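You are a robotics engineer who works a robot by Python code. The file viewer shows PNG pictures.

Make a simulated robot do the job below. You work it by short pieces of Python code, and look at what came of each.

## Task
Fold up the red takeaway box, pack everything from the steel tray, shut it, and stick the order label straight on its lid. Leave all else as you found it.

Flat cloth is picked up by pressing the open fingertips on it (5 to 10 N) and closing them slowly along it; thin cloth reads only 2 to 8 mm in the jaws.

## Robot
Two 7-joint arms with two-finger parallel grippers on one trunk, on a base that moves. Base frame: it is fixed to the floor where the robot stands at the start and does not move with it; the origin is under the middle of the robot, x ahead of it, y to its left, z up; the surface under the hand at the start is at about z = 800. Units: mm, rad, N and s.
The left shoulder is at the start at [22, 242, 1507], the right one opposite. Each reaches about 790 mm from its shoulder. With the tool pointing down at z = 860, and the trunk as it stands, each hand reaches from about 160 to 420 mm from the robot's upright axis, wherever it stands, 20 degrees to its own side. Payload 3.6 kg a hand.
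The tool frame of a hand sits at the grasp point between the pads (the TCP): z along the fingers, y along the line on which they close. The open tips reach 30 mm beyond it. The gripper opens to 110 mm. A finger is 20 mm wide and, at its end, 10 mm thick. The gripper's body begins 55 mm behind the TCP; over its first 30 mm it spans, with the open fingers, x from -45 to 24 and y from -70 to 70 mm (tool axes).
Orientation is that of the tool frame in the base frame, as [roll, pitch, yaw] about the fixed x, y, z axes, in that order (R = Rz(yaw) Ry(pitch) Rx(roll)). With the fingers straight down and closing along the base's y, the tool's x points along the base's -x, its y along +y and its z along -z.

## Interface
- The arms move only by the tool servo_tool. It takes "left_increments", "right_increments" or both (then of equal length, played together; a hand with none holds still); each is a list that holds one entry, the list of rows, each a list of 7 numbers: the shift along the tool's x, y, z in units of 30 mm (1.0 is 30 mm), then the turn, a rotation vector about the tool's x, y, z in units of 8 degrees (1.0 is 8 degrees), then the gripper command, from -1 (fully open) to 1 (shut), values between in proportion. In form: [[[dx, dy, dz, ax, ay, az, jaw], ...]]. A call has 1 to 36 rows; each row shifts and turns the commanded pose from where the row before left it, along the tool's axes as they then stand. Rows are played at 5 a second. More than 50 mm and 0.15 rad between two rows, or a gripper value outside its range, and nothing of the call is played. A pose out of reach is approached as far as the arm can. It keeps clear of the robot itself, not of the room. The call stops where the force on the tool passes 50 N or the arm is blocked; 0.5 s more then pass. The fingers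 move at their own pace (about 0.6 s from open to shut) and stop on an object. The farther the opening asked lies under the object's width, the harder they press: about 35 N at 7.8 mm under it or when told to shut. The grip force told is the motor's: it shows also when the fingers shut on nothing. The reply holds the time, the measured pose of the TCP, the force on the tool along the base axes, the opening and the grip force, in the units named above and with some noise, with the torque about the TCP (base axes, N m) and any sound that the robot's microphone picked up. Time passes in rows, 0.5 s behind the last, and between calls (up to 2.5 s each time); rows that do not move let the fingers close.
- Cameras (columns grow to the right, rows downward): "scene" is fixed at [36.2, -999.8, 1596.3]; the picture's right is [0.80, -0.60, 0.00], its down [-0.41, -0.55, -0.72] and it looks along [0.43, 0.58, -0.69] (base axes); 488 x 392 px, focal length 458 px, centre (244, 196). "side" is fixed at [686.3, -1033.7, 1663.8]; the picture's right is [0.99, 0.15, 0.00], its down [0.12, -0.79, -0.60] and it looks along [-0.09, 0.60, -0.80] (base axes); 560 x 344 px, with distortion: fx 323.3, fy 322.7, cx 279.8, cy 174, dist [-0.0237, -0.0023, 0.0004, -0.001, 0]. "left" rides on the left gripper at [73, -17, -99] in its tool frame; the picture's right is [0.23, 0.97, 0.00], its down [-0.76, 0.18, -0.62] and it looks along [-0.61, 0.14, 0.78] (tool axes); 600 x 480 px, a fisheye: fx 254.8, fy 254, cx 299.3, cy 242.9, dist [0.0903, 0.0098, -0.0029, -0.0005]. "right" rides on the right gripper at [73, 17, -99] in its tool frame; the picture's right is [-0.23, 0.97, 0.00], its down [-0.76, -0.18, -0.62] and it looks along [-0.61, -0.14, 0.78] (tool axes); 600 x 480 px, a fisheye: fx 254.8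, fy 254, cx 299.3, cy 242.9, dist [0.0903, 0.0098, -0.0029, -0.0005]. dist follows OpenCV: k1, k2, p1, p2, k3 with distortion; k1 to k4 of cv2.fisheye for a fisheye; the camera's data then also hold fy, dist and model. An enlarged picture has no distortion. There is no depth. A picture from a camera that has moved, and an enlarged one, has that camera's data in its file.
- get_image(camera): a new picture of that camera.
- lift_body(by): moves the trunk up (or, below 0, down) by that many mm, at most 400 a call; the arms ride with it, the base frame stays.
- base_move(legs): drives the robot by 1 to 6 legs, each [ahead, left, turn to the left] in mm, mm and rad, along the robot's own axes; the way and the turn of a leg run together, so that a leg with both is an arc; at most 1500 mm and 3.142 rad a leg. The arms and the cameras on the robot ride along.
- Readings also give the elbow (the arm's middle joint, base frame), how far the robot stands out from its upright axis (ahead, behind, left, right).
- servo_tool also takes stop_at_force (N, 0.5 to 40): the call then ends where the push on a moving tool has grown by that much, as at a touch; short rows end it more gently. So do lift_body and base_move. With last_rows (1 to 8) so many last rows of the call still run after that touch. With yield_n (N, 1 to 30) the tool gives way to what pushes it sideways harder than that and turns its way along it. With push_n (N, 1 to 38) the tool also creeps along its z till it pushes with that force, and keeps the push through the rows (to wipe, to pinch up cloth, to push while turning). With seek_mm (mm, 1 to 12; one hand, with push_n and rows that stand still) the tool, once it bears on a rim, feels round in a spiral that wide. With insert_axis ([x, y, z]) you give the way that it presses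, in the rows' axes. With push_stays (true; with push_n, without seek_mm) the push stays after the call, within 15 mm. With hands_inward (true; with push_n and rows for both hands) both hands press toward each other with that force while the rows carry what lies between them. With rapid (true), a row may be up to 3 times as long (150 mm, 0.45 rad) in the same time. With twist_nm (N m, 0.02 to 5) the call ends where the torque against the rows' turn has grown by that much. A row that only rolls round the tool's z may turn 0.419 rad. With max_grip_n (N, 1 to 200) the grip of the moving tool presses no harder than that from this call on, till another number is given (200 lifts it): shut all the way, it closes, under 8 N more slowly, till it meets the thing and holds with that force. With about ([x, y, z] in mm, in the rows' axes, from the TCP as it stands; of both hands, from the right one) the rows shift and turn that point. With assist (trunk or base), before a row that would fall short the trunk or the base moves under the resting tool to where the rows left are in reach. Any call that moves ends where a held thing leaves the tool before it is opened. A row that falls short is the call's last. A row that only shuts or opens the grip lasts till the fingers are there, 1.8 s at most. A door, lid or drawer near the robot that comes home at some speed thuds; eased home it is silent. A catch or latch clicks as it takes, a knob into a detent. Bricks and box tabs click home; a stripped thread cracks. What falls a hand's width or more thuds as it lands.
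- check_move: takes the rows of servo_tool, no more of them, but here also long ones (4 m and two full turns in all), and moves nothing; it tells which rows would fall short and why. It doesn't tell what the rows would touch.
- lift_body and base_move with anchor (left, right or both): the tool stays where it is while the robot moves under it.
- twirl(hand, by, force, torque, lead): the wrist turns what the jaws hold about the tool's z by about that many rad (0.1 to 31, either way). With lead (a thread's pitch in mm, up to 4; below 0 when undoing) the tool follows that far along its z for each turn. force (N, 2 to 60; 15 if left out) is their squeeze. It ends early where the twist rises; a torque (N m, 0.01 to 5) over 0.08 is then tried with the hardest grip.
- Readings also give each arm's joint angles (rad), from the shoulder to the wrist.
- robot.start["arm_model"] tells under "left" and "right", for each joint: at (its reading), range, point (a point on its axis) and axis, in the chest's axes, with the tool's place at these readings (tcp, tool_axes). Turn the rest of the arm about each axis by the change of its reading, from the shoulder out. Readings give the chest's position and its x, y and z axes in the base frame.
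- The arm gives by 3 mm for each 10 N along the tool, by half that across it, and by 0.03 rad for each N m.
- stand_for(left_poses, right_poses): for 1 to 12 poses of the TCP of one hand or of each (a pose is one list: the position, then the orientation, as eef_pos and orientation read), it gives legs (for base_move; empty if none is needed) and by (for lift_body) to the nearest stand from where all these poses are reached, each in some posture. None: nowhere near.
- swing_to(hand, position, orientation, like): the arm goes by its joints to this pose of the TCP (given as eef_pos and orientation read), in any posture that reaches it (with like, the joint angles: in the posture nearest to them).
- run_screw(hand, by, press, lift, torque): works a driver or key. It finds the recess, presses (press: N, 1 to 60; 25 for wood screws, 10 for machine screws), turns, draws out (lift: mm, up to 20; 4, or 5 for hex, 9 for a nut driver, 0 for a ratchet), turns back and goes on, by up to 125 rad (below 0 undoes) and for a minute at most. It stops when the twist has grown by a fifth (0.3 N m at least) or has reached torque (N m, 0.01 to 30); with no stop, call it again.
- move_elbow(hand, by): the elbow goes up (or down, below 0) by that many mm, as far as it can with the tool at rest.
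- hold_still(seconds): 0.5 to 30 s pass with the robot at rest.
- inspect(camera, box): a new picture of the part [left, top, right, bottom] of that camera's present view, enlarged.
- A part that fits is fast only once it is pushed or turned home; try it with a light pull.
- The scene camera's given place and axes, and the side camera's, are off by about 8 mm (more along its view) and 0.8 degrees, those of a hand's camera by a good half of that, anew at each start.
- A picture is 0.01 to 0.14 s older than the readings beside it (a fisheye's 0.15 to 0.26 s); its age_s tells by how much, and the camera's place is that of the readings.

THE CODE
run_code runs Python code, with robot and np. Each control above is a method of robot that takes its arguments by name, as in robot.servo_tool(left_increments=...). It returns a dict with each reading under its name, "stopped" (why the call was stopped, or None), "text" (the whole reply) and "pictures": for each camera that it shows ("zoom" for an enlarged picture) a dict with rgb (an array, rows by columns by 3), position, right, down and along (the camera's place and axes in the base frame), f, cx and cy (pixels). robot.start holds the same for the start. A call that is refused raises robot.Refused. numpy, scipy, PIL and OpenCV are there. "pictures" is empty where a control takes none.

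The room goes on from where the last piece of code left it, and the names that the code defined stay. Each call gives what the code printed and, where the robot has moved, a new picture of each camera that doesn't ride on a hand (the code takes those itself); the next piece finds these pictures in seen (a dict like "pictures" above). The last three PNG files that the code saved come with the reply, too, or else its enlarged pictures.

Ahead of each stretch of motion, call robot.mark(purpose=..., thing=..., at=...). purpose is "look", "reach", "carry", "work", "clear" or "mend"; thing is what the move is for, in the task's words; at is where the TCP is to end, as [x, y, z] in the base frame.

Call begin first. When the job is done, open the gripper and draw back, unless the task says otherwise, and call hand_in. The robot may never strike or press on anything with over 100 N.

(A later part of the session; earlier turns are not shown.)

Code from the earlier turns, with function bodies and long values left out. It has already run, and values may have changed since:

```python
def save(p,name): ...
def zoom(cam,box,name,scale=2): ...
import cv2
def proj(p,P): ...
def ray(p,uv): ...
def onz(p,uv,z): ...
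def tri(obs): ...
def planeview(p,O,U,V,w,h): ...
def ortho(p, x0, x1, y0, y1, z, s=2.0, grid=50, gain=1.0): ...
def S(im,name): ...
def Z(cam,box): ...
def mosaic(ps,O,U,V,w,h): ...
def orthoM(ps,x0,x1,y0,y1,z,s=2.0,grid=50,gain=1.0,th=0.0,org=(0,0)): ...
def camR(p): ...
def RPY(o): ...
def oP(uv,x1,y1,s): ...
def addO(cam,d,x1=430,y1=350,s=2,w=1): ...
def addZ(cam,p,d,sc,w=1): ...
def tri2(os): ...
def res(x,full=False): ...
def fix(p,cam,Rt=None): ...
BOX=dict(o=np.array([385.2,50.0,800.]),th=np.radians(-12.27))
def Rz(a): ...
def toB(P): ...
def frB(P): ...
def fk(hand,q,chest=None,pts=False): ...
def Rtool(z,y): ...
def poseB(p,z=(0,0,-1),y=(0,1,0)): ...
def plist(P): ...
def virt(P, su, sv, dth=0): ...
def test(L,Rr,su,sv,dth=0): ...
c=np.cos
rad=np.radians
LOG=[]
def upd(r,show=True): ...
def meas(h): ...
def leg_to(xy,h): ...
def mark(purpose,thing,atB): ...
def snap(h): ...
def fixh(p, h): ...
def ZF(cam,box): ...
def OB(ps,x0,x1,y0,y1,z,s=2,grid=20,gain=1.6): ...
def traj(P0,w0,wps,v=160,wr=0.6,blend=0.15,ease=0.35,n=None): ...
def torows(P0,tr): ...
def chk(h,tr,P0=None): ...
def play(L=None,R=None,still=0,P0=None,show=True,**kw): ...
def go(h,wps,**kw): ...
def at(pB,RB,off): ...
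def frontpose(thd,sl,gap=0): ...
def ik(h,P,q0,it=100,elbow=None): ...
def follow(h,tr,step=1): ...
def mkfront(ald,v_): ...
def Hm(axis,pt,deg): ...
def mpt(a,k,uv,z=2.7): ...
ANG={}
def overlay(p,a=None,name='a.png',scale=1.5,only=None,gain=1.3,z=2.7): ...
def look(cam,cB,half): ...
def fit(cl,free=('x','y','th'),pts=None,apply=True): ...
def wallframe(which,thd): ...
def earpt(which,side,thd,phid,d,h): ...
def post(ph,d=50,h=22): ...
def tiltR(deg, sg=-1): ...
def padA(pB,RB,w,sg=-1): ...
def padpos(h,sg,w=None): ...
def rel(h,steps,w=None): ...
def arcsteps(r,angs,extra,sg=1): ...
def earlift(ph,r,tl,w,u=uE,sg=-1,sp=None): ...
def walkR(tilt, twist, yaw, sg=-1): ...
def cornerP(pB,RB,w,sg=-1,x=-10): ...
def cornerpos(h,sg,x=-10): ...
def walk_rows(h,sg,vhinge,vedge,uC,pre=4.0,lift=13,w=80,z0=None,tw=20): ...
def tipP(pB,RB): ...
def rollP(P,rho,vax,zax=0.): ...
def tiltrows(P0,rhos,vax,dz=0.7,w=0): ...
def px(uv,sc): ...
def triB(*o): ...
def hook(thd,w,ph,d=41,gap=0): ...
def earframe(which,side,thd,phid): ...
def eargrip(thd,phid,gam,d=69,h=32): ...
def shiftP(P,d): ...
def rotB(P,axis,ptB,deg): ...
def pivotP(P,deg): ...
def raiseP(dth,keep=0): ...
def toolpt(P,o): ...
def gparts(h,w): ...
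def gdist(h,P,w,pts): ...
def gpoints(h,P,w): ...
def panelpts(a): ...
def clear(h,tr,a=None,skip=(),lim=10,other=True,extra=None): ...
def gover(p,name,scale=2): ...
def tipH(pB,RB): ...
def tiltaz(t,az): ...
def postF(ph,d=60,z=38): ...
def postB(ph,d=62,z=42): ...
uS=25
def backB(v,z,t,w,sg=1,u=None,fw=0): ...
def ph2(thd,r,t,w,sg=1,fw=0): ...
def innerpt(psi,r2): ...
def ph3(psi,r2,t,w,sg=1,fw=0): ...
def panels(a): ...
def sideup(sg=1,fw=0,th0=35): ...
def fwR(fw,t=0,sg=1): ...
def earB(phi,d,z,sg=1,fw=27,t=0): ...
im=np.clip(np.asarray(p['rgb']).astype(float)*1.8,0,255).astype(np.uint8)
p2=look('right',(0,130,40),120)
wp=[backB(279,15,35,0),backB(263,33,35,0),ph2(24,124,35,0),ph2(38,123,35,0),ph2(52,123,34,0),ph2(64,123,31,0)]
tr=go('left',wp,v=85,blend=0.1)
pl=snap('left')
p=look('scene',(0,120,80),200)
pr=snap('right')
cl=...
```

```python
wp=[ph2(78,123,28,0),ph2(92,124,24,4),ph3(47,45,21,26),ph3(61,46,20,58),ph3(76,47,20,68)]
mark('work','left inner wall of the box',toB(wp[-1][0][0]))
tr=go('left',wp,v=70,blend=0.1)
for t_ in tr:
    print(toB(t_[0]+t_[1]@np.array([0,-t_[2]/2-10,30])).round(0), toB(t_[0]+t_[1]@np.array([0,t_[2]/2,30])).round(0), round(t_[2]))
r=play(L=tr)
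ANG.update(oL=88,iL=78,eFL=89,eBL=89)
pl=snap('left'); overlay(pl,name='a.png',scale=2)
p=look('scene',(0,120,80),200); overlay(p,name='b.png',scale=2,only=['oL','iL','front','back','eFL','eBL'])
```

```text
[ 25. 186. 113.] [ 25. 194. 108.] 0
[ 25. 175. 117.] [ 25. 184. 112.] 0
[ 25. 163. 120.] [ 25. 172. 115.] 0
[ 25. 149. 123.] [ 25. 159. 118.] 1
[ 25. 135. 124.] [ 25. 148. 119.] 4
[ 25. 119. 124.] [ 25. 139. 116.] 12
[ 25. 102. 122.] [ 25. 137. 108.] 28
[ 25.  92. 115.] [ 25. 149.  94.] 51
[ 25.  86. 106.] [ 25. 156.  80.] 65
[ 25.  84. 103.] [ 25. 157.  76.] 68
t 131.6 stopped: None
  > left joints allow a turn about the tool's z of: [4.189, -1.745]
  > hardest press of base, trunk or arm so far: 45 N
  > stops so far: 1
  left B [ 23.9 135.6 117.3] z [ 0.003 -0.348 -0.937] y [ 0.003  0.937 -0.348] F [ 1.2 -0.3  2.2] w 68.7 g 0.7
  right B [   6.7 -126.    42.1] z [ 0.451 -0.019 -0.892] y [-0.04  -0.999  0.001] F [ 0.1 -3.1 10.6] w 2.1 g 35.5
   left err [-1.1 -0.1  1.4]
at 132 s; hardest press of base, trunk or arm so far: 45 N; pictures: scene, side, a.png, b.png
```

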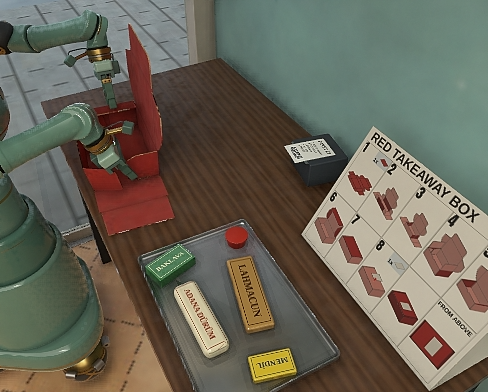

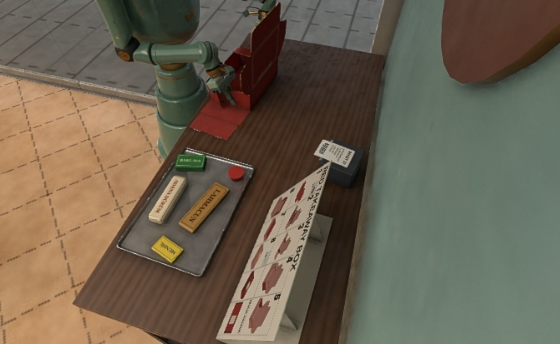

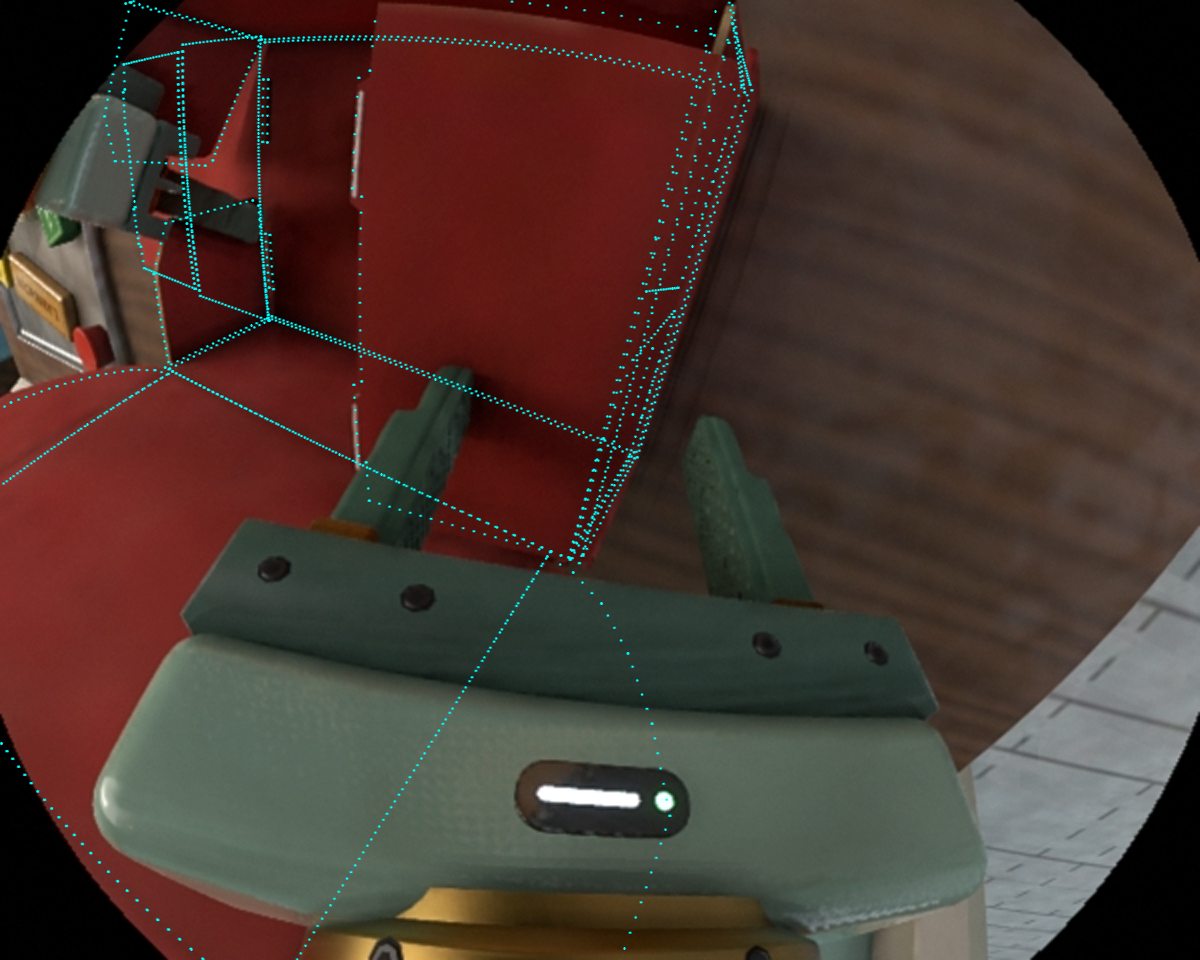

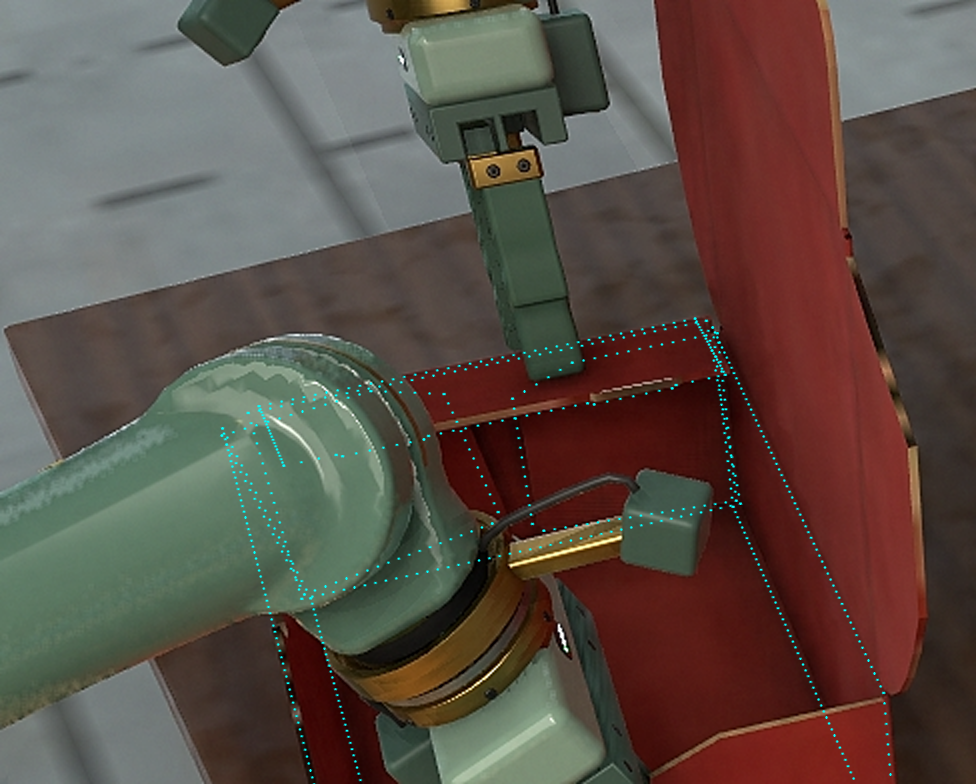

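```python
def strad(psi,r2,t,vo,sg=1,u=None,fw=0):
    vi,zi=innerpt(psi,r2); w=(vo-vi)/c(rad(t))
    return (at((uS if u is None else u,sg*vi,zi),fwR(fw,t,sg),(0,-sg*w/2,30)),w)
wp=[ph3(92,47,18,53),strad(110,42,15,138),strad(128,50,11,136.5),strad(145,56,6,136),strad(158,60,2,135.5),strad(164,61,0,135.5)]
mark('work','left inner wall of the box',toB(wp[-1][0][0]))
tr=go('left',wp,v=50,blend=0.1)
clear('left',tr,skip=('oL','iL','rL','eFL','eBL'),lim=25); chk('left',tr)
r=play(L=tr,still=2)
ANG.update(oL=90,iL=164,eFL=90,eBL=90)
pl=snap('left'); overlay(pl,name='a.png',scale=2)
p2=look('right',(0,110,40),120); overlay(p2,name='b.png',scale=2,gain=1.8,only=['iL','bottom','sFL','sBL','front','back'])
```

```text
left clearances: {'lid': (24.0, 'extra', 9), 'dL': (23.9, 'extra', 9)}
left 9 rows: every row is in reach
t 134.1 stopped: stopped in row 11 (left hand): the held thing left the tool; the commanded pose is now the measured one
  > left_mean force: [0.98, 0.02, 4.18]
  > right_mean force: [-2.1, -3.85, 9.62]
  > left joints allow a turn about the tool's z of: [4.538, -1.745]
  > hardest press of base, trunk or arm so far: 45 N
  > stops so far: 1
  > stopped in row 11 (left hand): the held thing left the tool; the commanded pose is now the measured one
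  left B [ 25.  121.2  57.9] z [ 0.     0.001 -1.   ] y [0.009 1.    0.001] F [-0.4  0.6 -0.8] w 29.7 g 1.4
  right B [   6.7 -126.3   42.1] z [ 0.45  -0.02  -0.893] y [-0.042 -0.999  0.001] F [0.8 0.1 1.2] w 2.1 g 35.4
   left err [ 0.  -1.1 -0. ]
at 134 s; hardest press of base, trunk or arm so far: 45 N; pictures: scene, side, a.png, b.png
```

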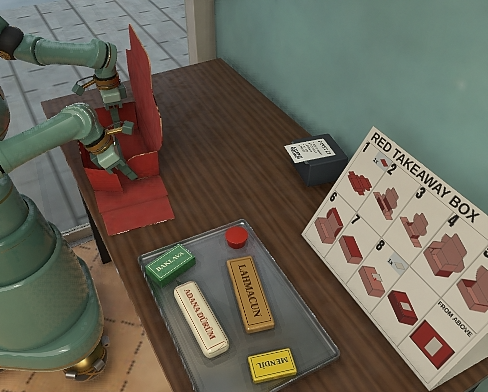

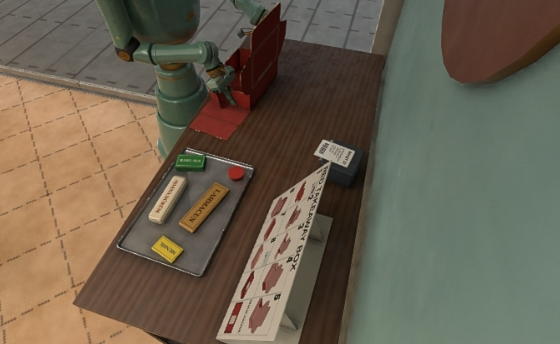

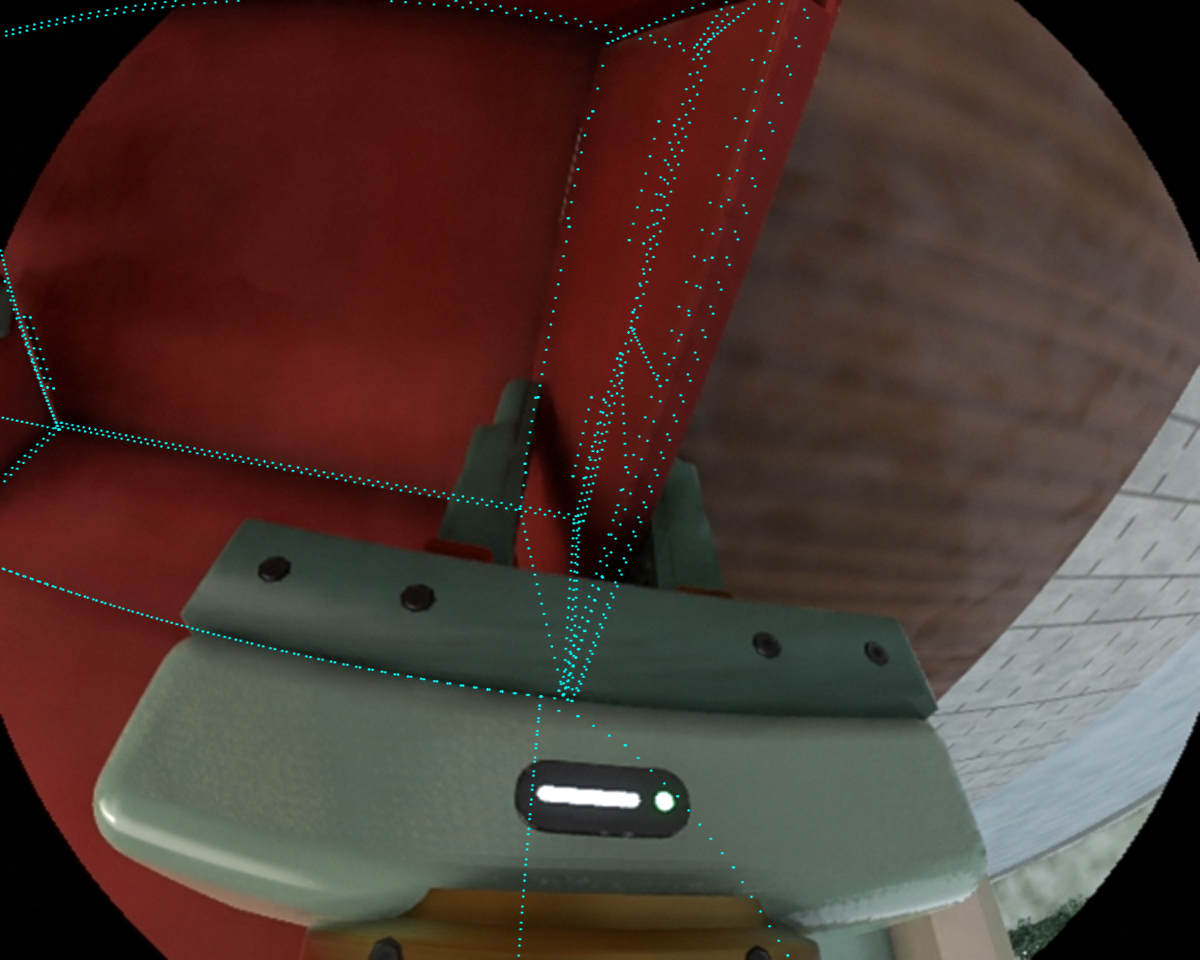

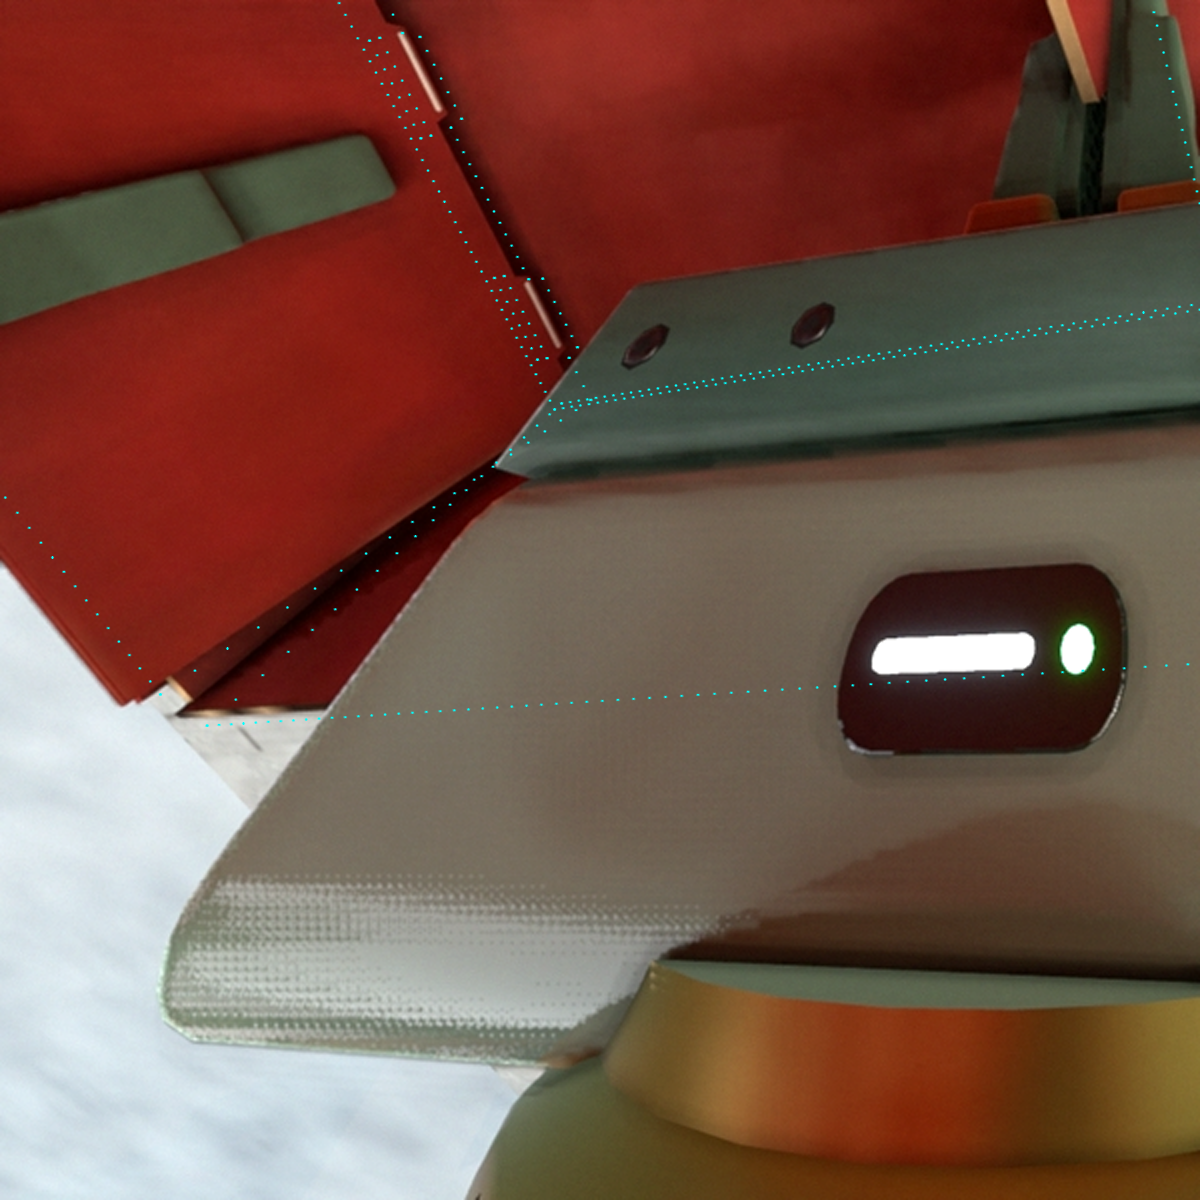

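```python
mark('work','left inner wall of the box',(25,130,54))
P=meas('left'); pB=toB(P[0])
trL=[]
for w in (25.5,21,16.5,12,7,0,0):
    ww=max(w,8.7); trL.append(poseB((25,135.0-ww/2 if w>8.7 else 130.2,57.5-3.5*(29.7-ww)/21))+(w,))
PR=meas('right')
trR=traj(PR,0,[(shiftP(PR,(0,0,-2.5)),0)],v=5)
r=play(L=trL,R=trR,still=2)
ANG.update(iL=180)
pl=snap('left'); overlay(pl,name='a.png',scale=2)
p2=look('right',(0,110,40),120); overlay(p2,name='b.png',scale=2,gain=1.8,only=['iL','sFL','sBL','front'])
```

```text
t 136.2 stopped: None
  > left_mean force: [-2.12, -1.88, 4.98]
  > right_mean force: [-1.78, -1.83, 8.42]
  > left joints allow a turn about the tool's z of: [4.538, -1.92]
  > right joints allow a turn about the tool's z of: [0.0, -3.84]
  > hardest press of base, trunk or arm so far: 45 N
  > stops so far: 1
  left B [ 25.2 129.4  56.2] z [ 0.002  0.001 -1.   ] y [0.008 1.    0.001] F [-1.8 -1.7  6. ] w 8.8 g 35.0
  right B [   8.  -126.9   42.8] z [ 0.455 -0.022 -0.89 ] y [-0.043 -0.999  0.002] F [-1.2 -2.9  8.3] w 2.1 g 34.8
   left err [ 0.2 -0.8  2.2]
   right err [ 1.3 -0.6  3.2]
at 136 s; hardest press of base, trunk or arm so far: 45 N; pictures: scene, side, a.png, b.png
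```

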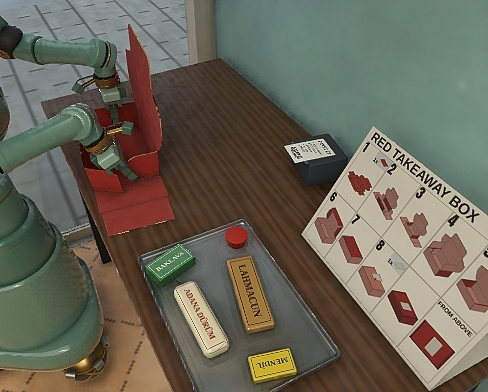

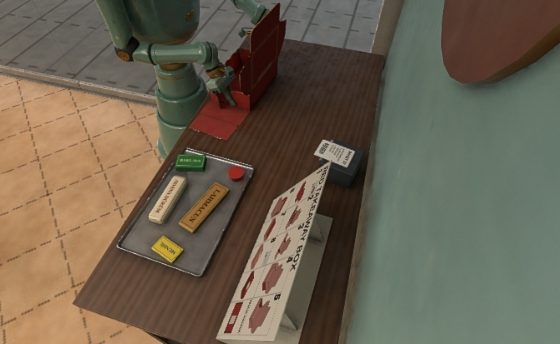

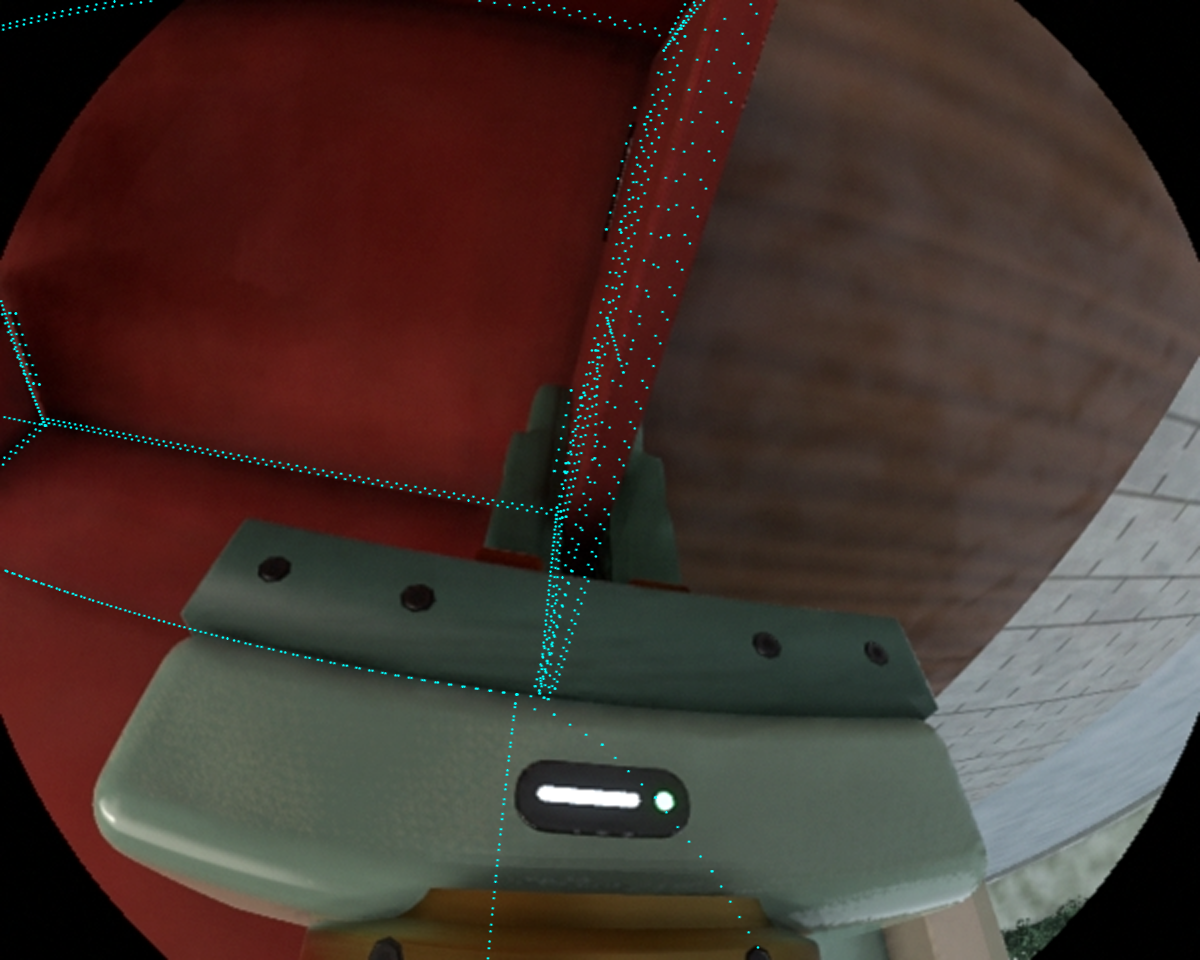

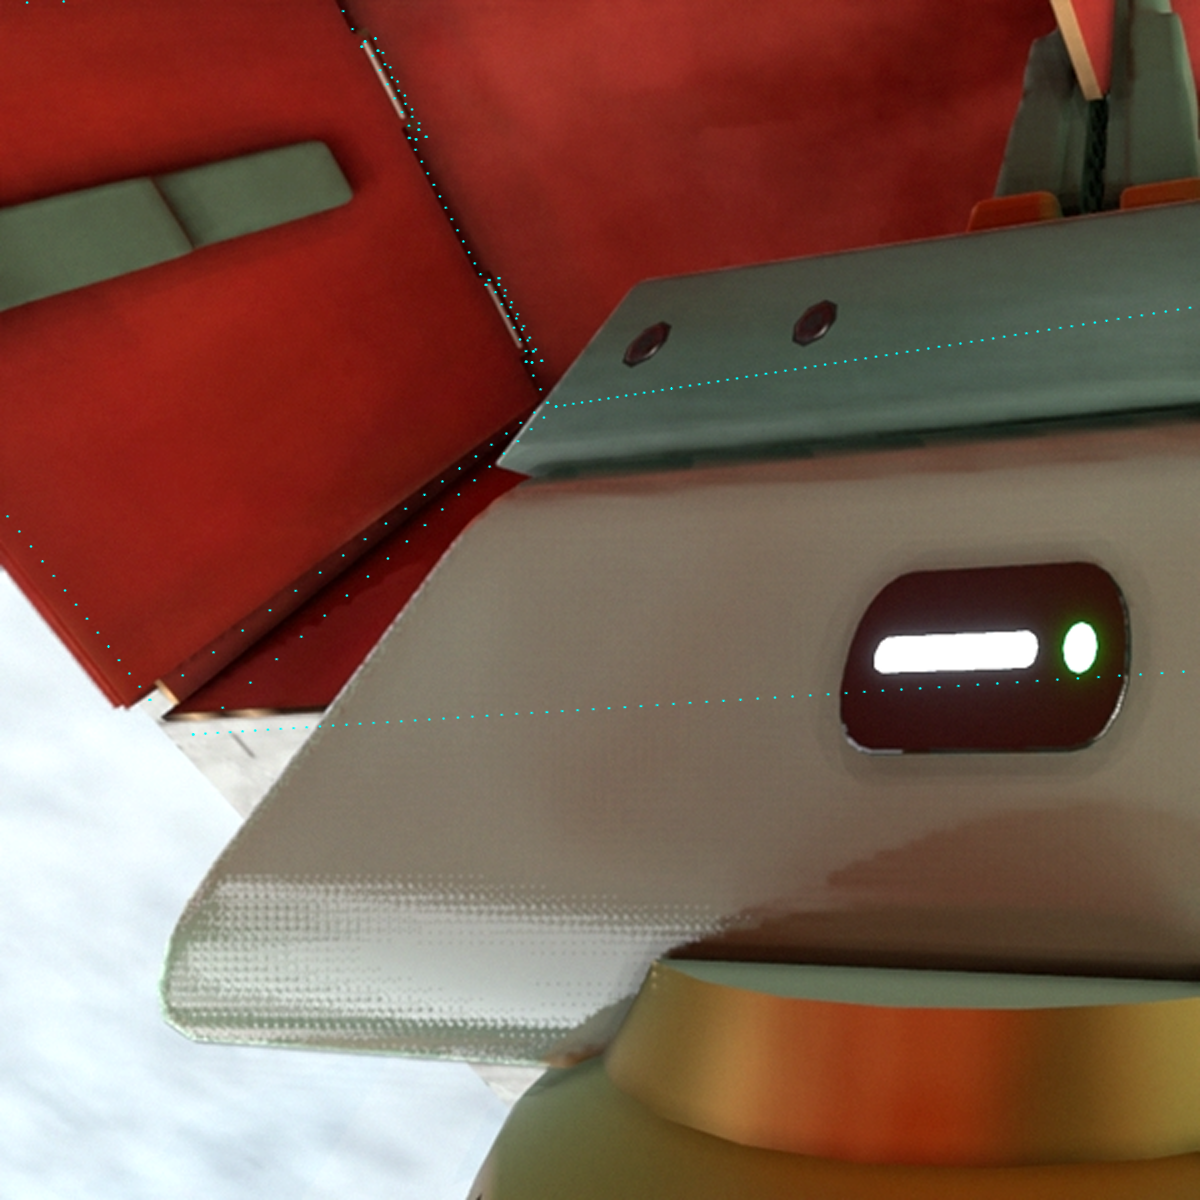

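```python
def bright(p,name,g=1.8,sc=2):
    im=np.clip(np.asarray(p['rgb']).astype(float)*g,0,255).astype(np.uint8); S(cv2.resize(im,None,fx=sc,fy=sc,interpolation=cv2.INTER_CUBIC),name)
p2=look('right',(0,126,8),75); bright(p2,'a.png')
p3=look('scene',(30,126,30),90); bright(p3,'b.png',1.5)
p4=look('left',(-50,126,30),70); bright(p4,'c.png')
print(LOG[-1])
```

```text
time: 136.2
left_eef_pos: [449.1, 171.9, 856.2]
left_orientation: [3.141, 0.002, 2.876]
left_ft_force: [-2.2, -1.2, 6.0]
left_mean force: [-2.12, -1.88, 4.98]
left_wrist_torque: [0.04, -0.03, -0.22]
left_grip_width: 8.8
left_finger_force: 35.0
left_joint angles: [0.497, 0.178, -0.805, 1.473, 1.121, -2.046, 1.396]
left_elbow: [276.5, 403.6, 1044.7]
right_eef_pos: [367.1, -71.5, 842.8]
right_orientation: [3.139, -0.473, -0.3]
right_ft_force: [-1.9, -2.5, 8.3]
right_mean force: [-1.78, -1.83, 8.42]
right_wrist_torque: [0.02, 0.12, -0.04]
right_grip_width: 2.1
right_finger_force: 34.8
right_joint angles: [-0.129, -0.026, -0.236, 1.864, 2.498, 1.473, -0.101]
right_elbow: [-4.3, -50.3, 1005.8]
left joints allow a turn about the tool's z of: [4.538, -1.92]
right joints allow a turn about the tool's z of: [0.0, -3.84]
trunk travel left (down, up): [-432.0, 331.0]
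robot x, y, heading: [28.8, 173.4, -0.212]
stands out: [460.0, 291.0, 350.0, 297.0]
chest position: [50.3, 169.2, 1317.8]
chest axes: [[0.9762, -0.2099, -0.0547], [0.2103, 0.9776, 0.0004], [0.0534, -0.0119, 0.9985]]
hardest press of base, trunk or arm so far: 45 N
stops so far: 1
at 136 s; hardest press of base, trunk or arm so far: 45 N; pictures: a.png, b.png, c.png
```

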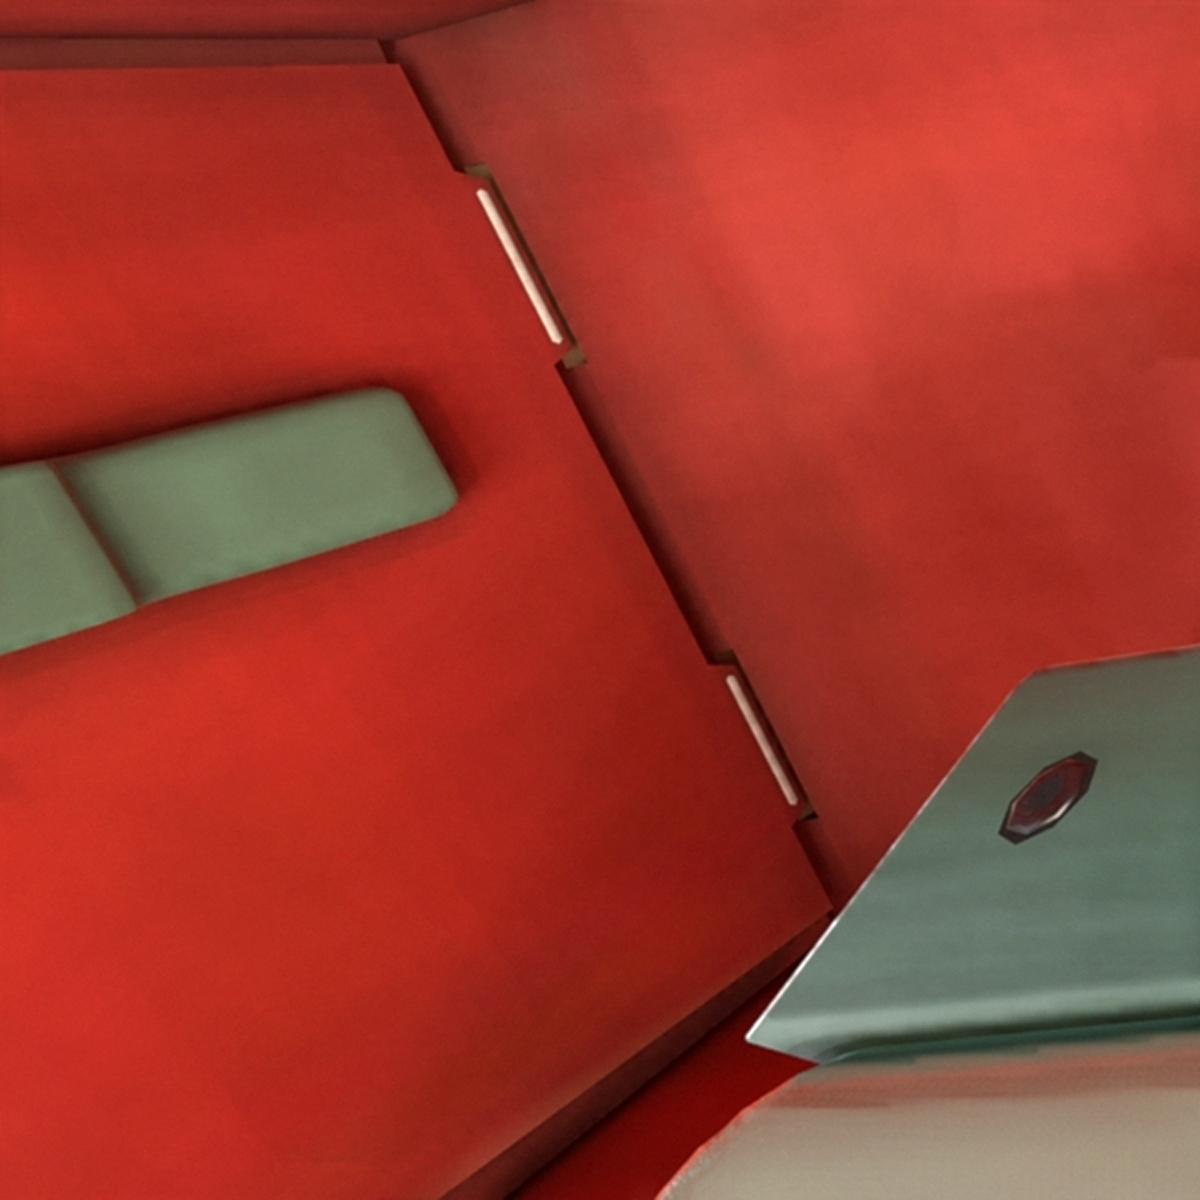

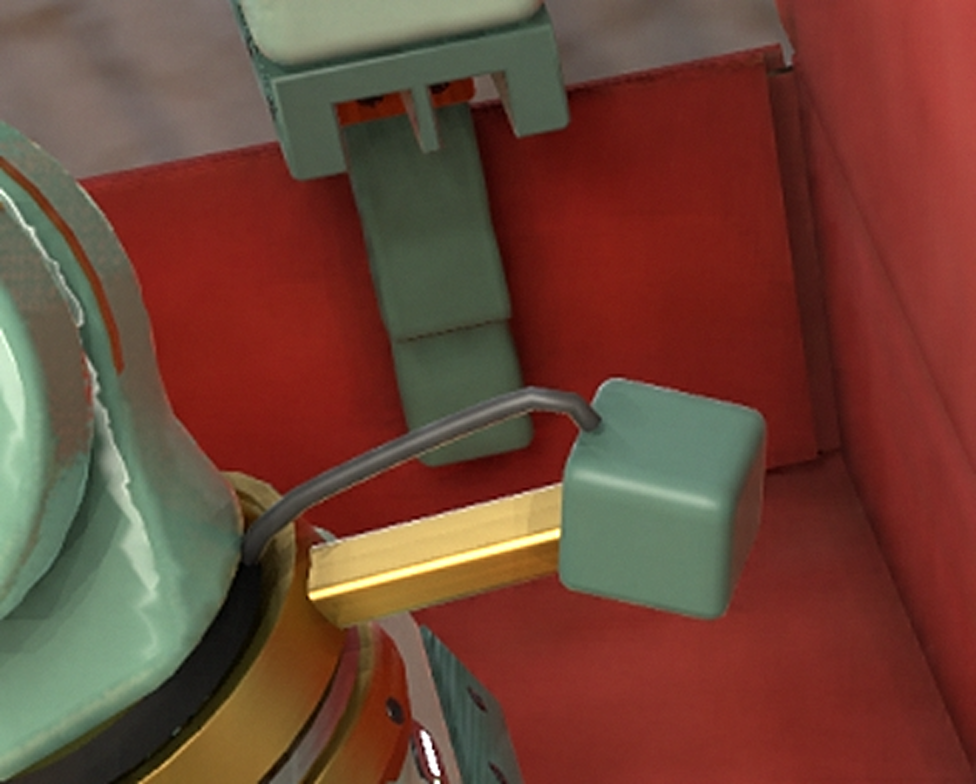

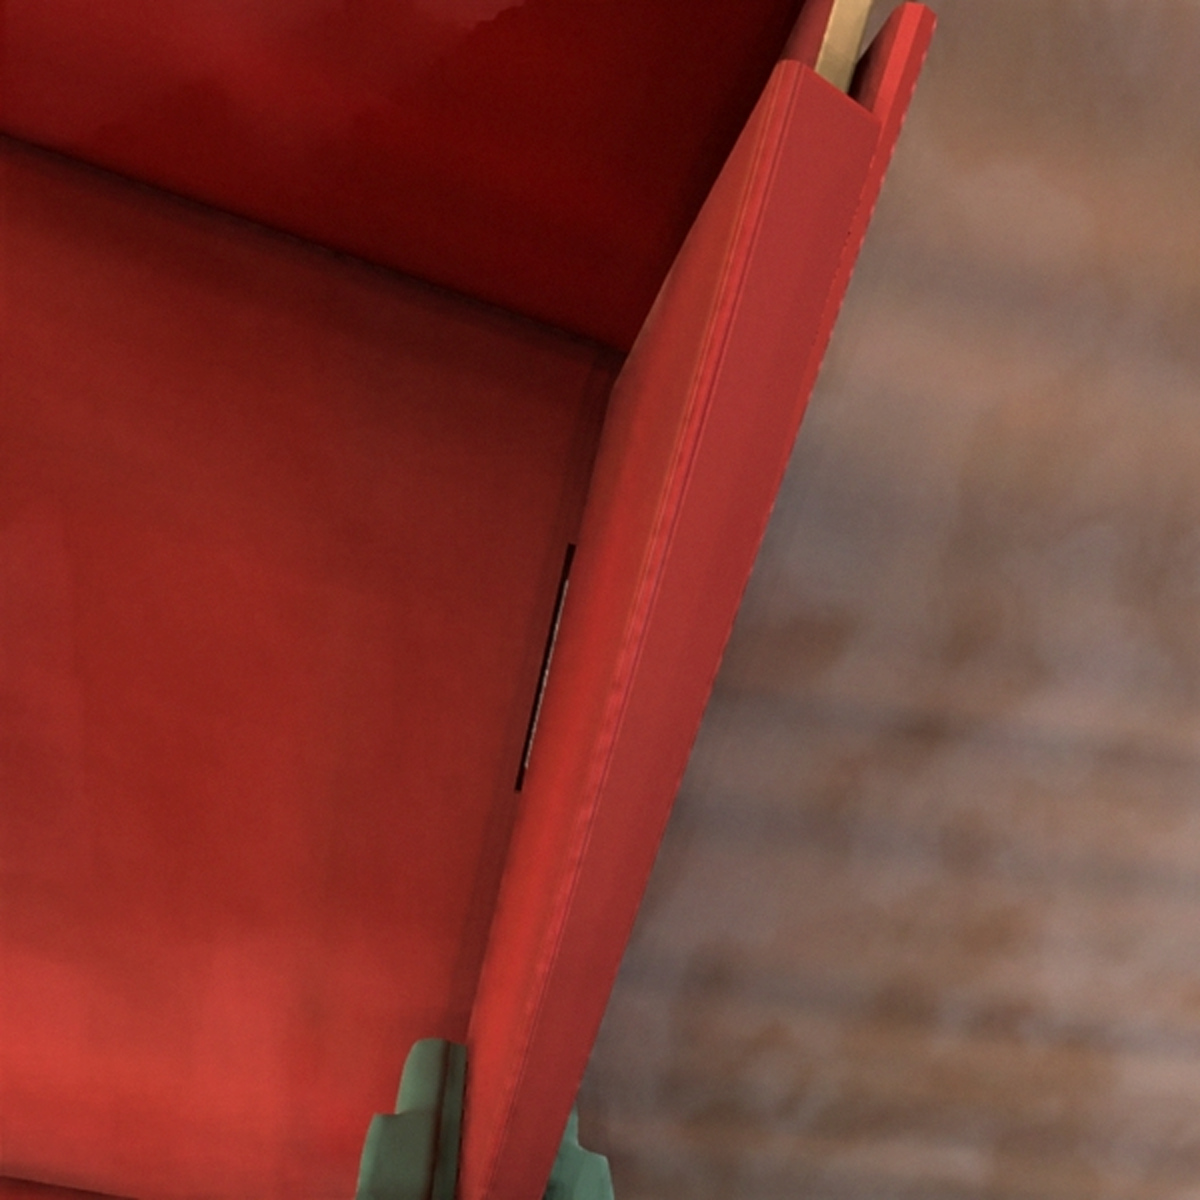

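```python
mark('work','left inner wall of the box',(25,130,45))
P=meas('left')
trL=[P+(0,)]*2+[shiftP(P,(0,0,-d))+(0,) for d in (2,4,6,8,10,12)]
r=play(L=trL,still=2,max_grip_n=12)
p2=look('right',(0,126,8),75); bright(p2,'a.png')
p4=look('left',(-50,126,30),70); bright(p4,'c.png')
```

```text
t 138.3 stopped: None
  > left_mean force: [-1.07, 0.98, 14.5]
  > right_mean force: [-0.86, -2.38, 7.9]
  > left joints allow a turn about the tool's z of: [4.538, -1.92]
  > hardest press of base, trunk or arm so far: 45 N
  > stops so far: 1
  left B [ 25.7 128.   46.5] z [ 0.004  0.001 -1.   ] y [0.006 1.    0.001] F [-1.   0.6 13.9] w 9.5 g 12.5
  right B [   7.9 -126.7   42.7] z [ 0.457 -0.021 -0.889] y [-0.042 -0.999  0.002] F [-0.4 -1.8  8.3] w 2.1 g 35.1
   left err [ 0.5 -1.4  2.3]
at 138 s; hardest press of base, trunk or arm so far: 45 N; pictures: scene, side, a.png, c.png
```

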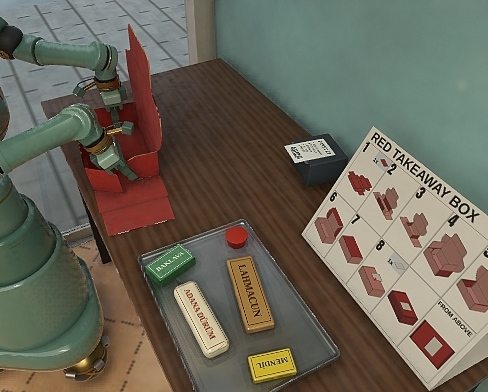

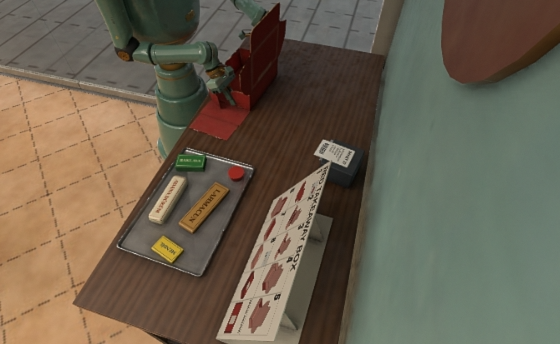

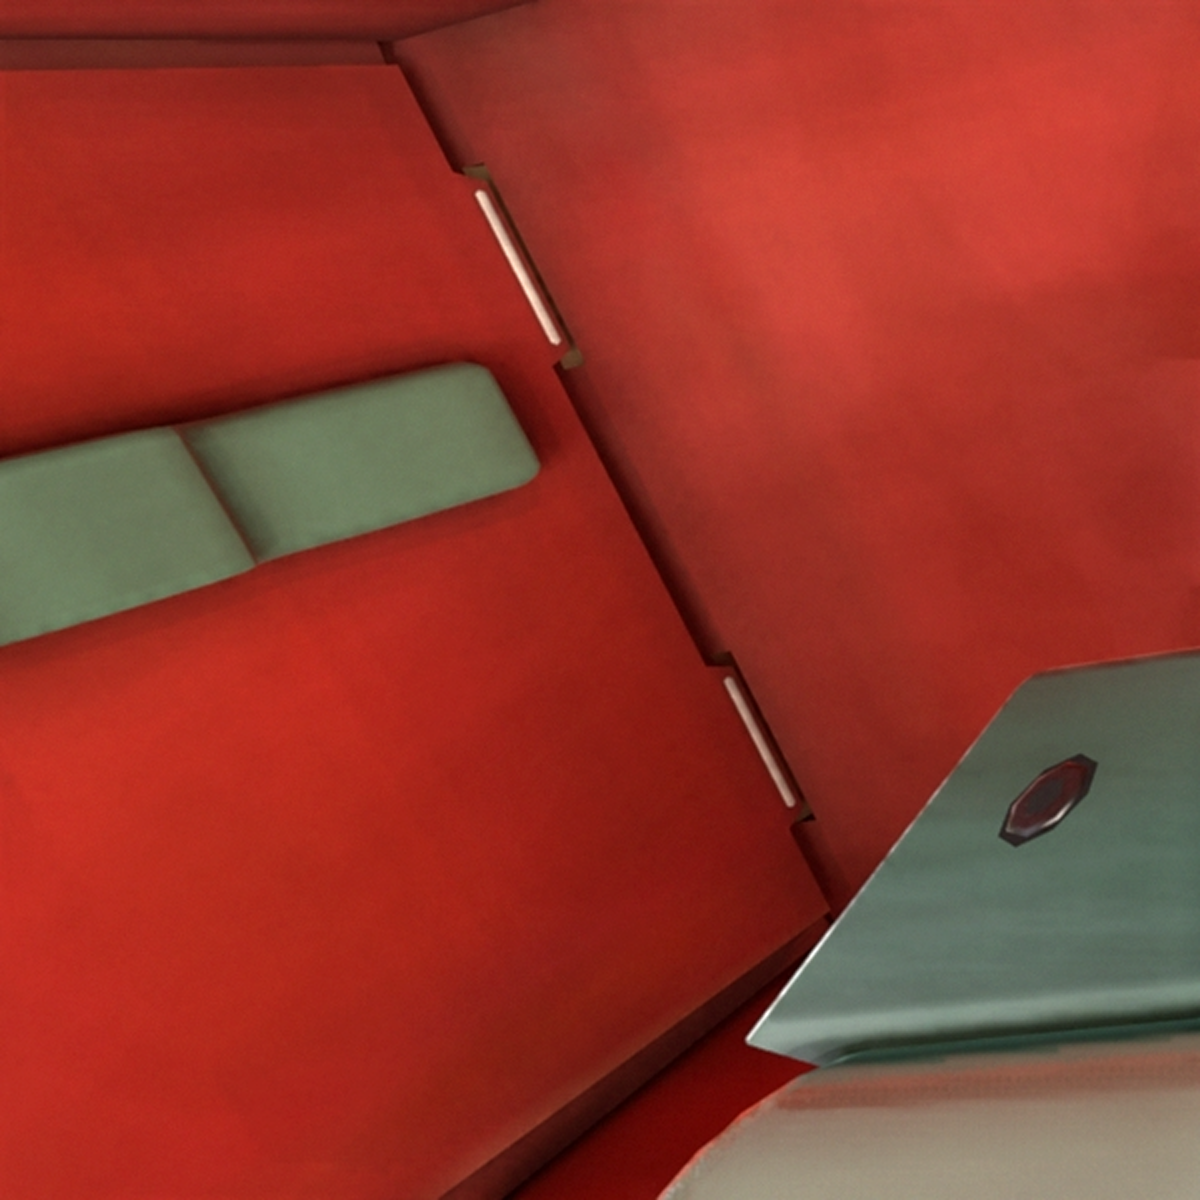

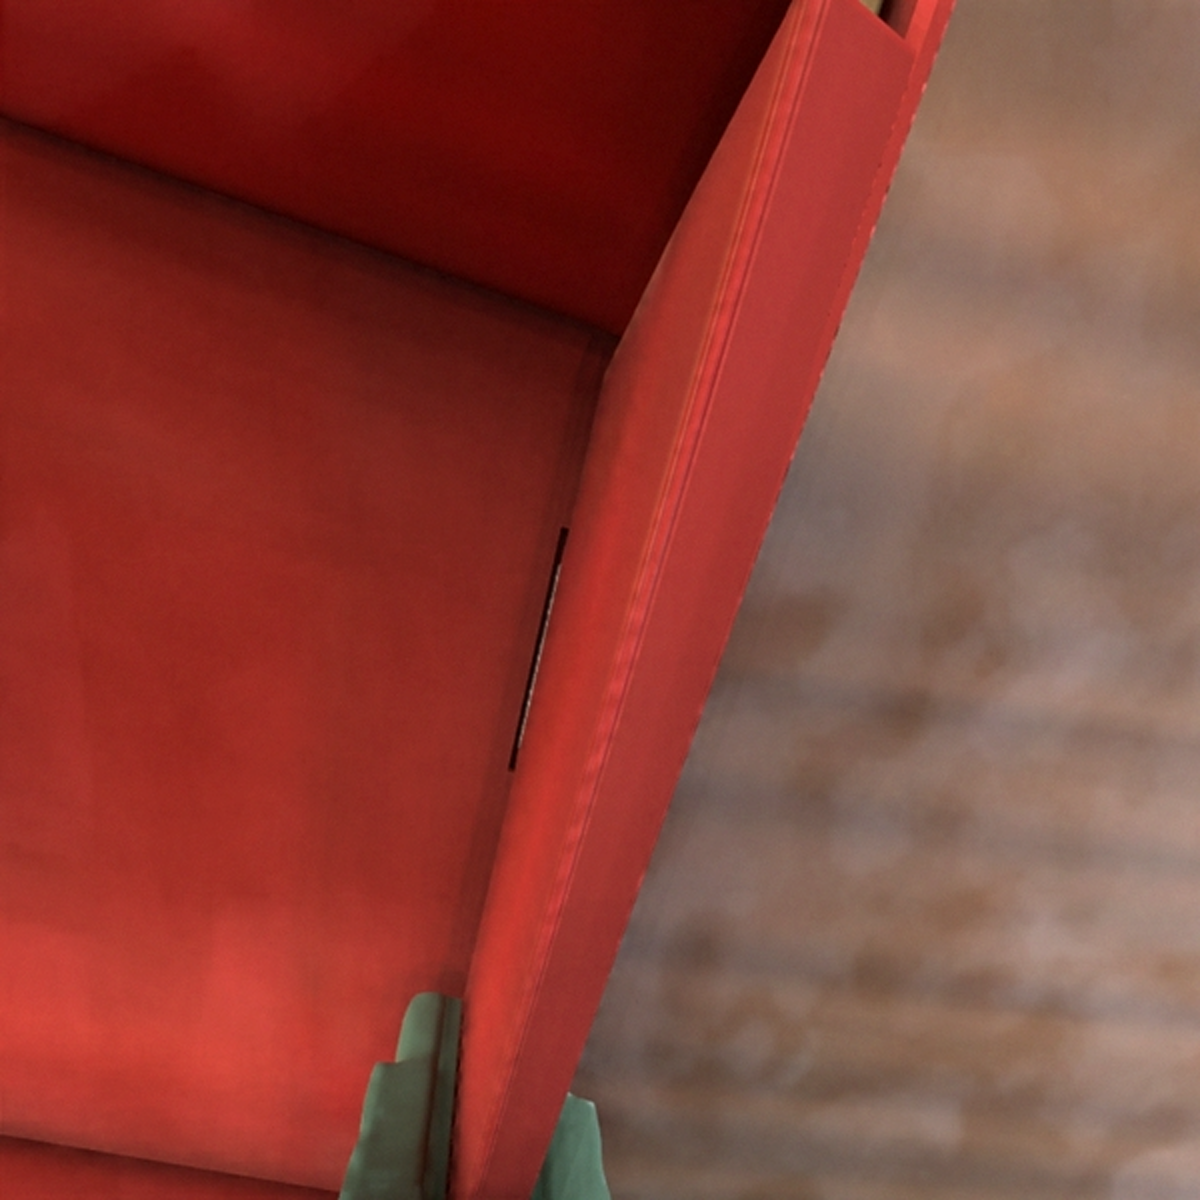

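```python
mark('work','left inner wall of the box',(18,130,40))
P=meas('left'); tipB=toB(P[0]+30*P[1][:,2])
P1=rotB(P,(0,1,0),tipB,-14)
print((Rz(BOX['th']).T@P1[1][:,2]).round(3), tipB)
PR=meas('right'); PR1=rotB(PR,(0,1,0),(86,0,1.35),-2.2)
trL=traj(P,0,[(P1,0)],wr=0.3)
trR=traj(PR,0,[(PR1,0)],v=5,wr=0.05)
print(len(trL),len(trR))
r=play(L=trL,R=trR,max_grip_n=None) if False else None
```

```text
[ 0.246  0.001 -0.969] [ 25.835 127.989  16.5  ]
6 6
at 138 s; hardest press of base, trunk or arm so far: 45 N; pictures: none, as the robot has not moved
```

```python
r=play(L=trL,R=trR)
if not r['stopped']:
    P=meas('left')
    trL=[shiftP(P,(0,0,-d))+(0,) for d in (2,4,6,8,10,12)]
    r=play(L=trL,still=1,stop_at_force=20)
print('tip',toB(meas('left')[0]+30*meas('left')[1][:,2]))
p2=look('right',(0,126,8),75); bright(p2,'a.png')
p3=look('scene',(10,126,60),90); bright(p3,'b.png',1.5)
p4=look('left',(-40,126,60),70); bright(p4,'c.png')
```

```text
t 139.8 stopped: None
  > left joints allow a turn about the tool's z of: [5.061, -1.745]
  > right joints allow a turn about the tool's z of: [0.0, -4.014]
  > hardest press of base, trunk or arm so far: 45 N
  > stops so far: 1
  left B [ 20.9 130.   43.4] z [ 0.237  0.002 -0.972] y [0.001 1.    0.003] F [4.1 1.9 7.1] w 9.5 g 11.6
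  right B [   6.8 -126.7   41.5] z [ 0.469 -0.018 -0.883] y [-0.03  -1.     0.004] F [-0.  -3.5 13. ] w 1.8 g 35.2
   left err [ 2.5  2.  -2.2]
   right err [0.4 0.  1.8]
t 141.7 stopped: stopped in row 7 (left hand): the force on the tool changed by as much as was asked; the commanded pose now lies on the row's line, as far along as the tool got
  > left joints allow a turn about the tool's z of: [5.061, -1.745]
  > hardest press of base, trunk or arm so far: 45 N
  > stops so far: 1
  > stopped in row 7 (left hand): the force on the tool changed by as much as was asked; the commanded pose now lies on the row's line, as far along as the tool got
  left B [ 20.  130.   38.5] z [ 0.237  0.002 -0.972] y [0.003 1.    0.003] F [-0.2  1.4  1.1] w 9.4 g 12.3
  right B [   8.2 -127.4   41.7] z [ 0.462 -0.016 -0.887] y [-0.027 -1.     0.004] F [ 0.6 -0.9  3.1] w 1.8 g 35.0
   left err [-0.9 -0.   7.1]
tip [ 27.115 130.035   9.353]
at 142 s; hardest press of base, trunk or arm so far: 45 N; pictures: scene, side, a.png, b.png, c.png
```

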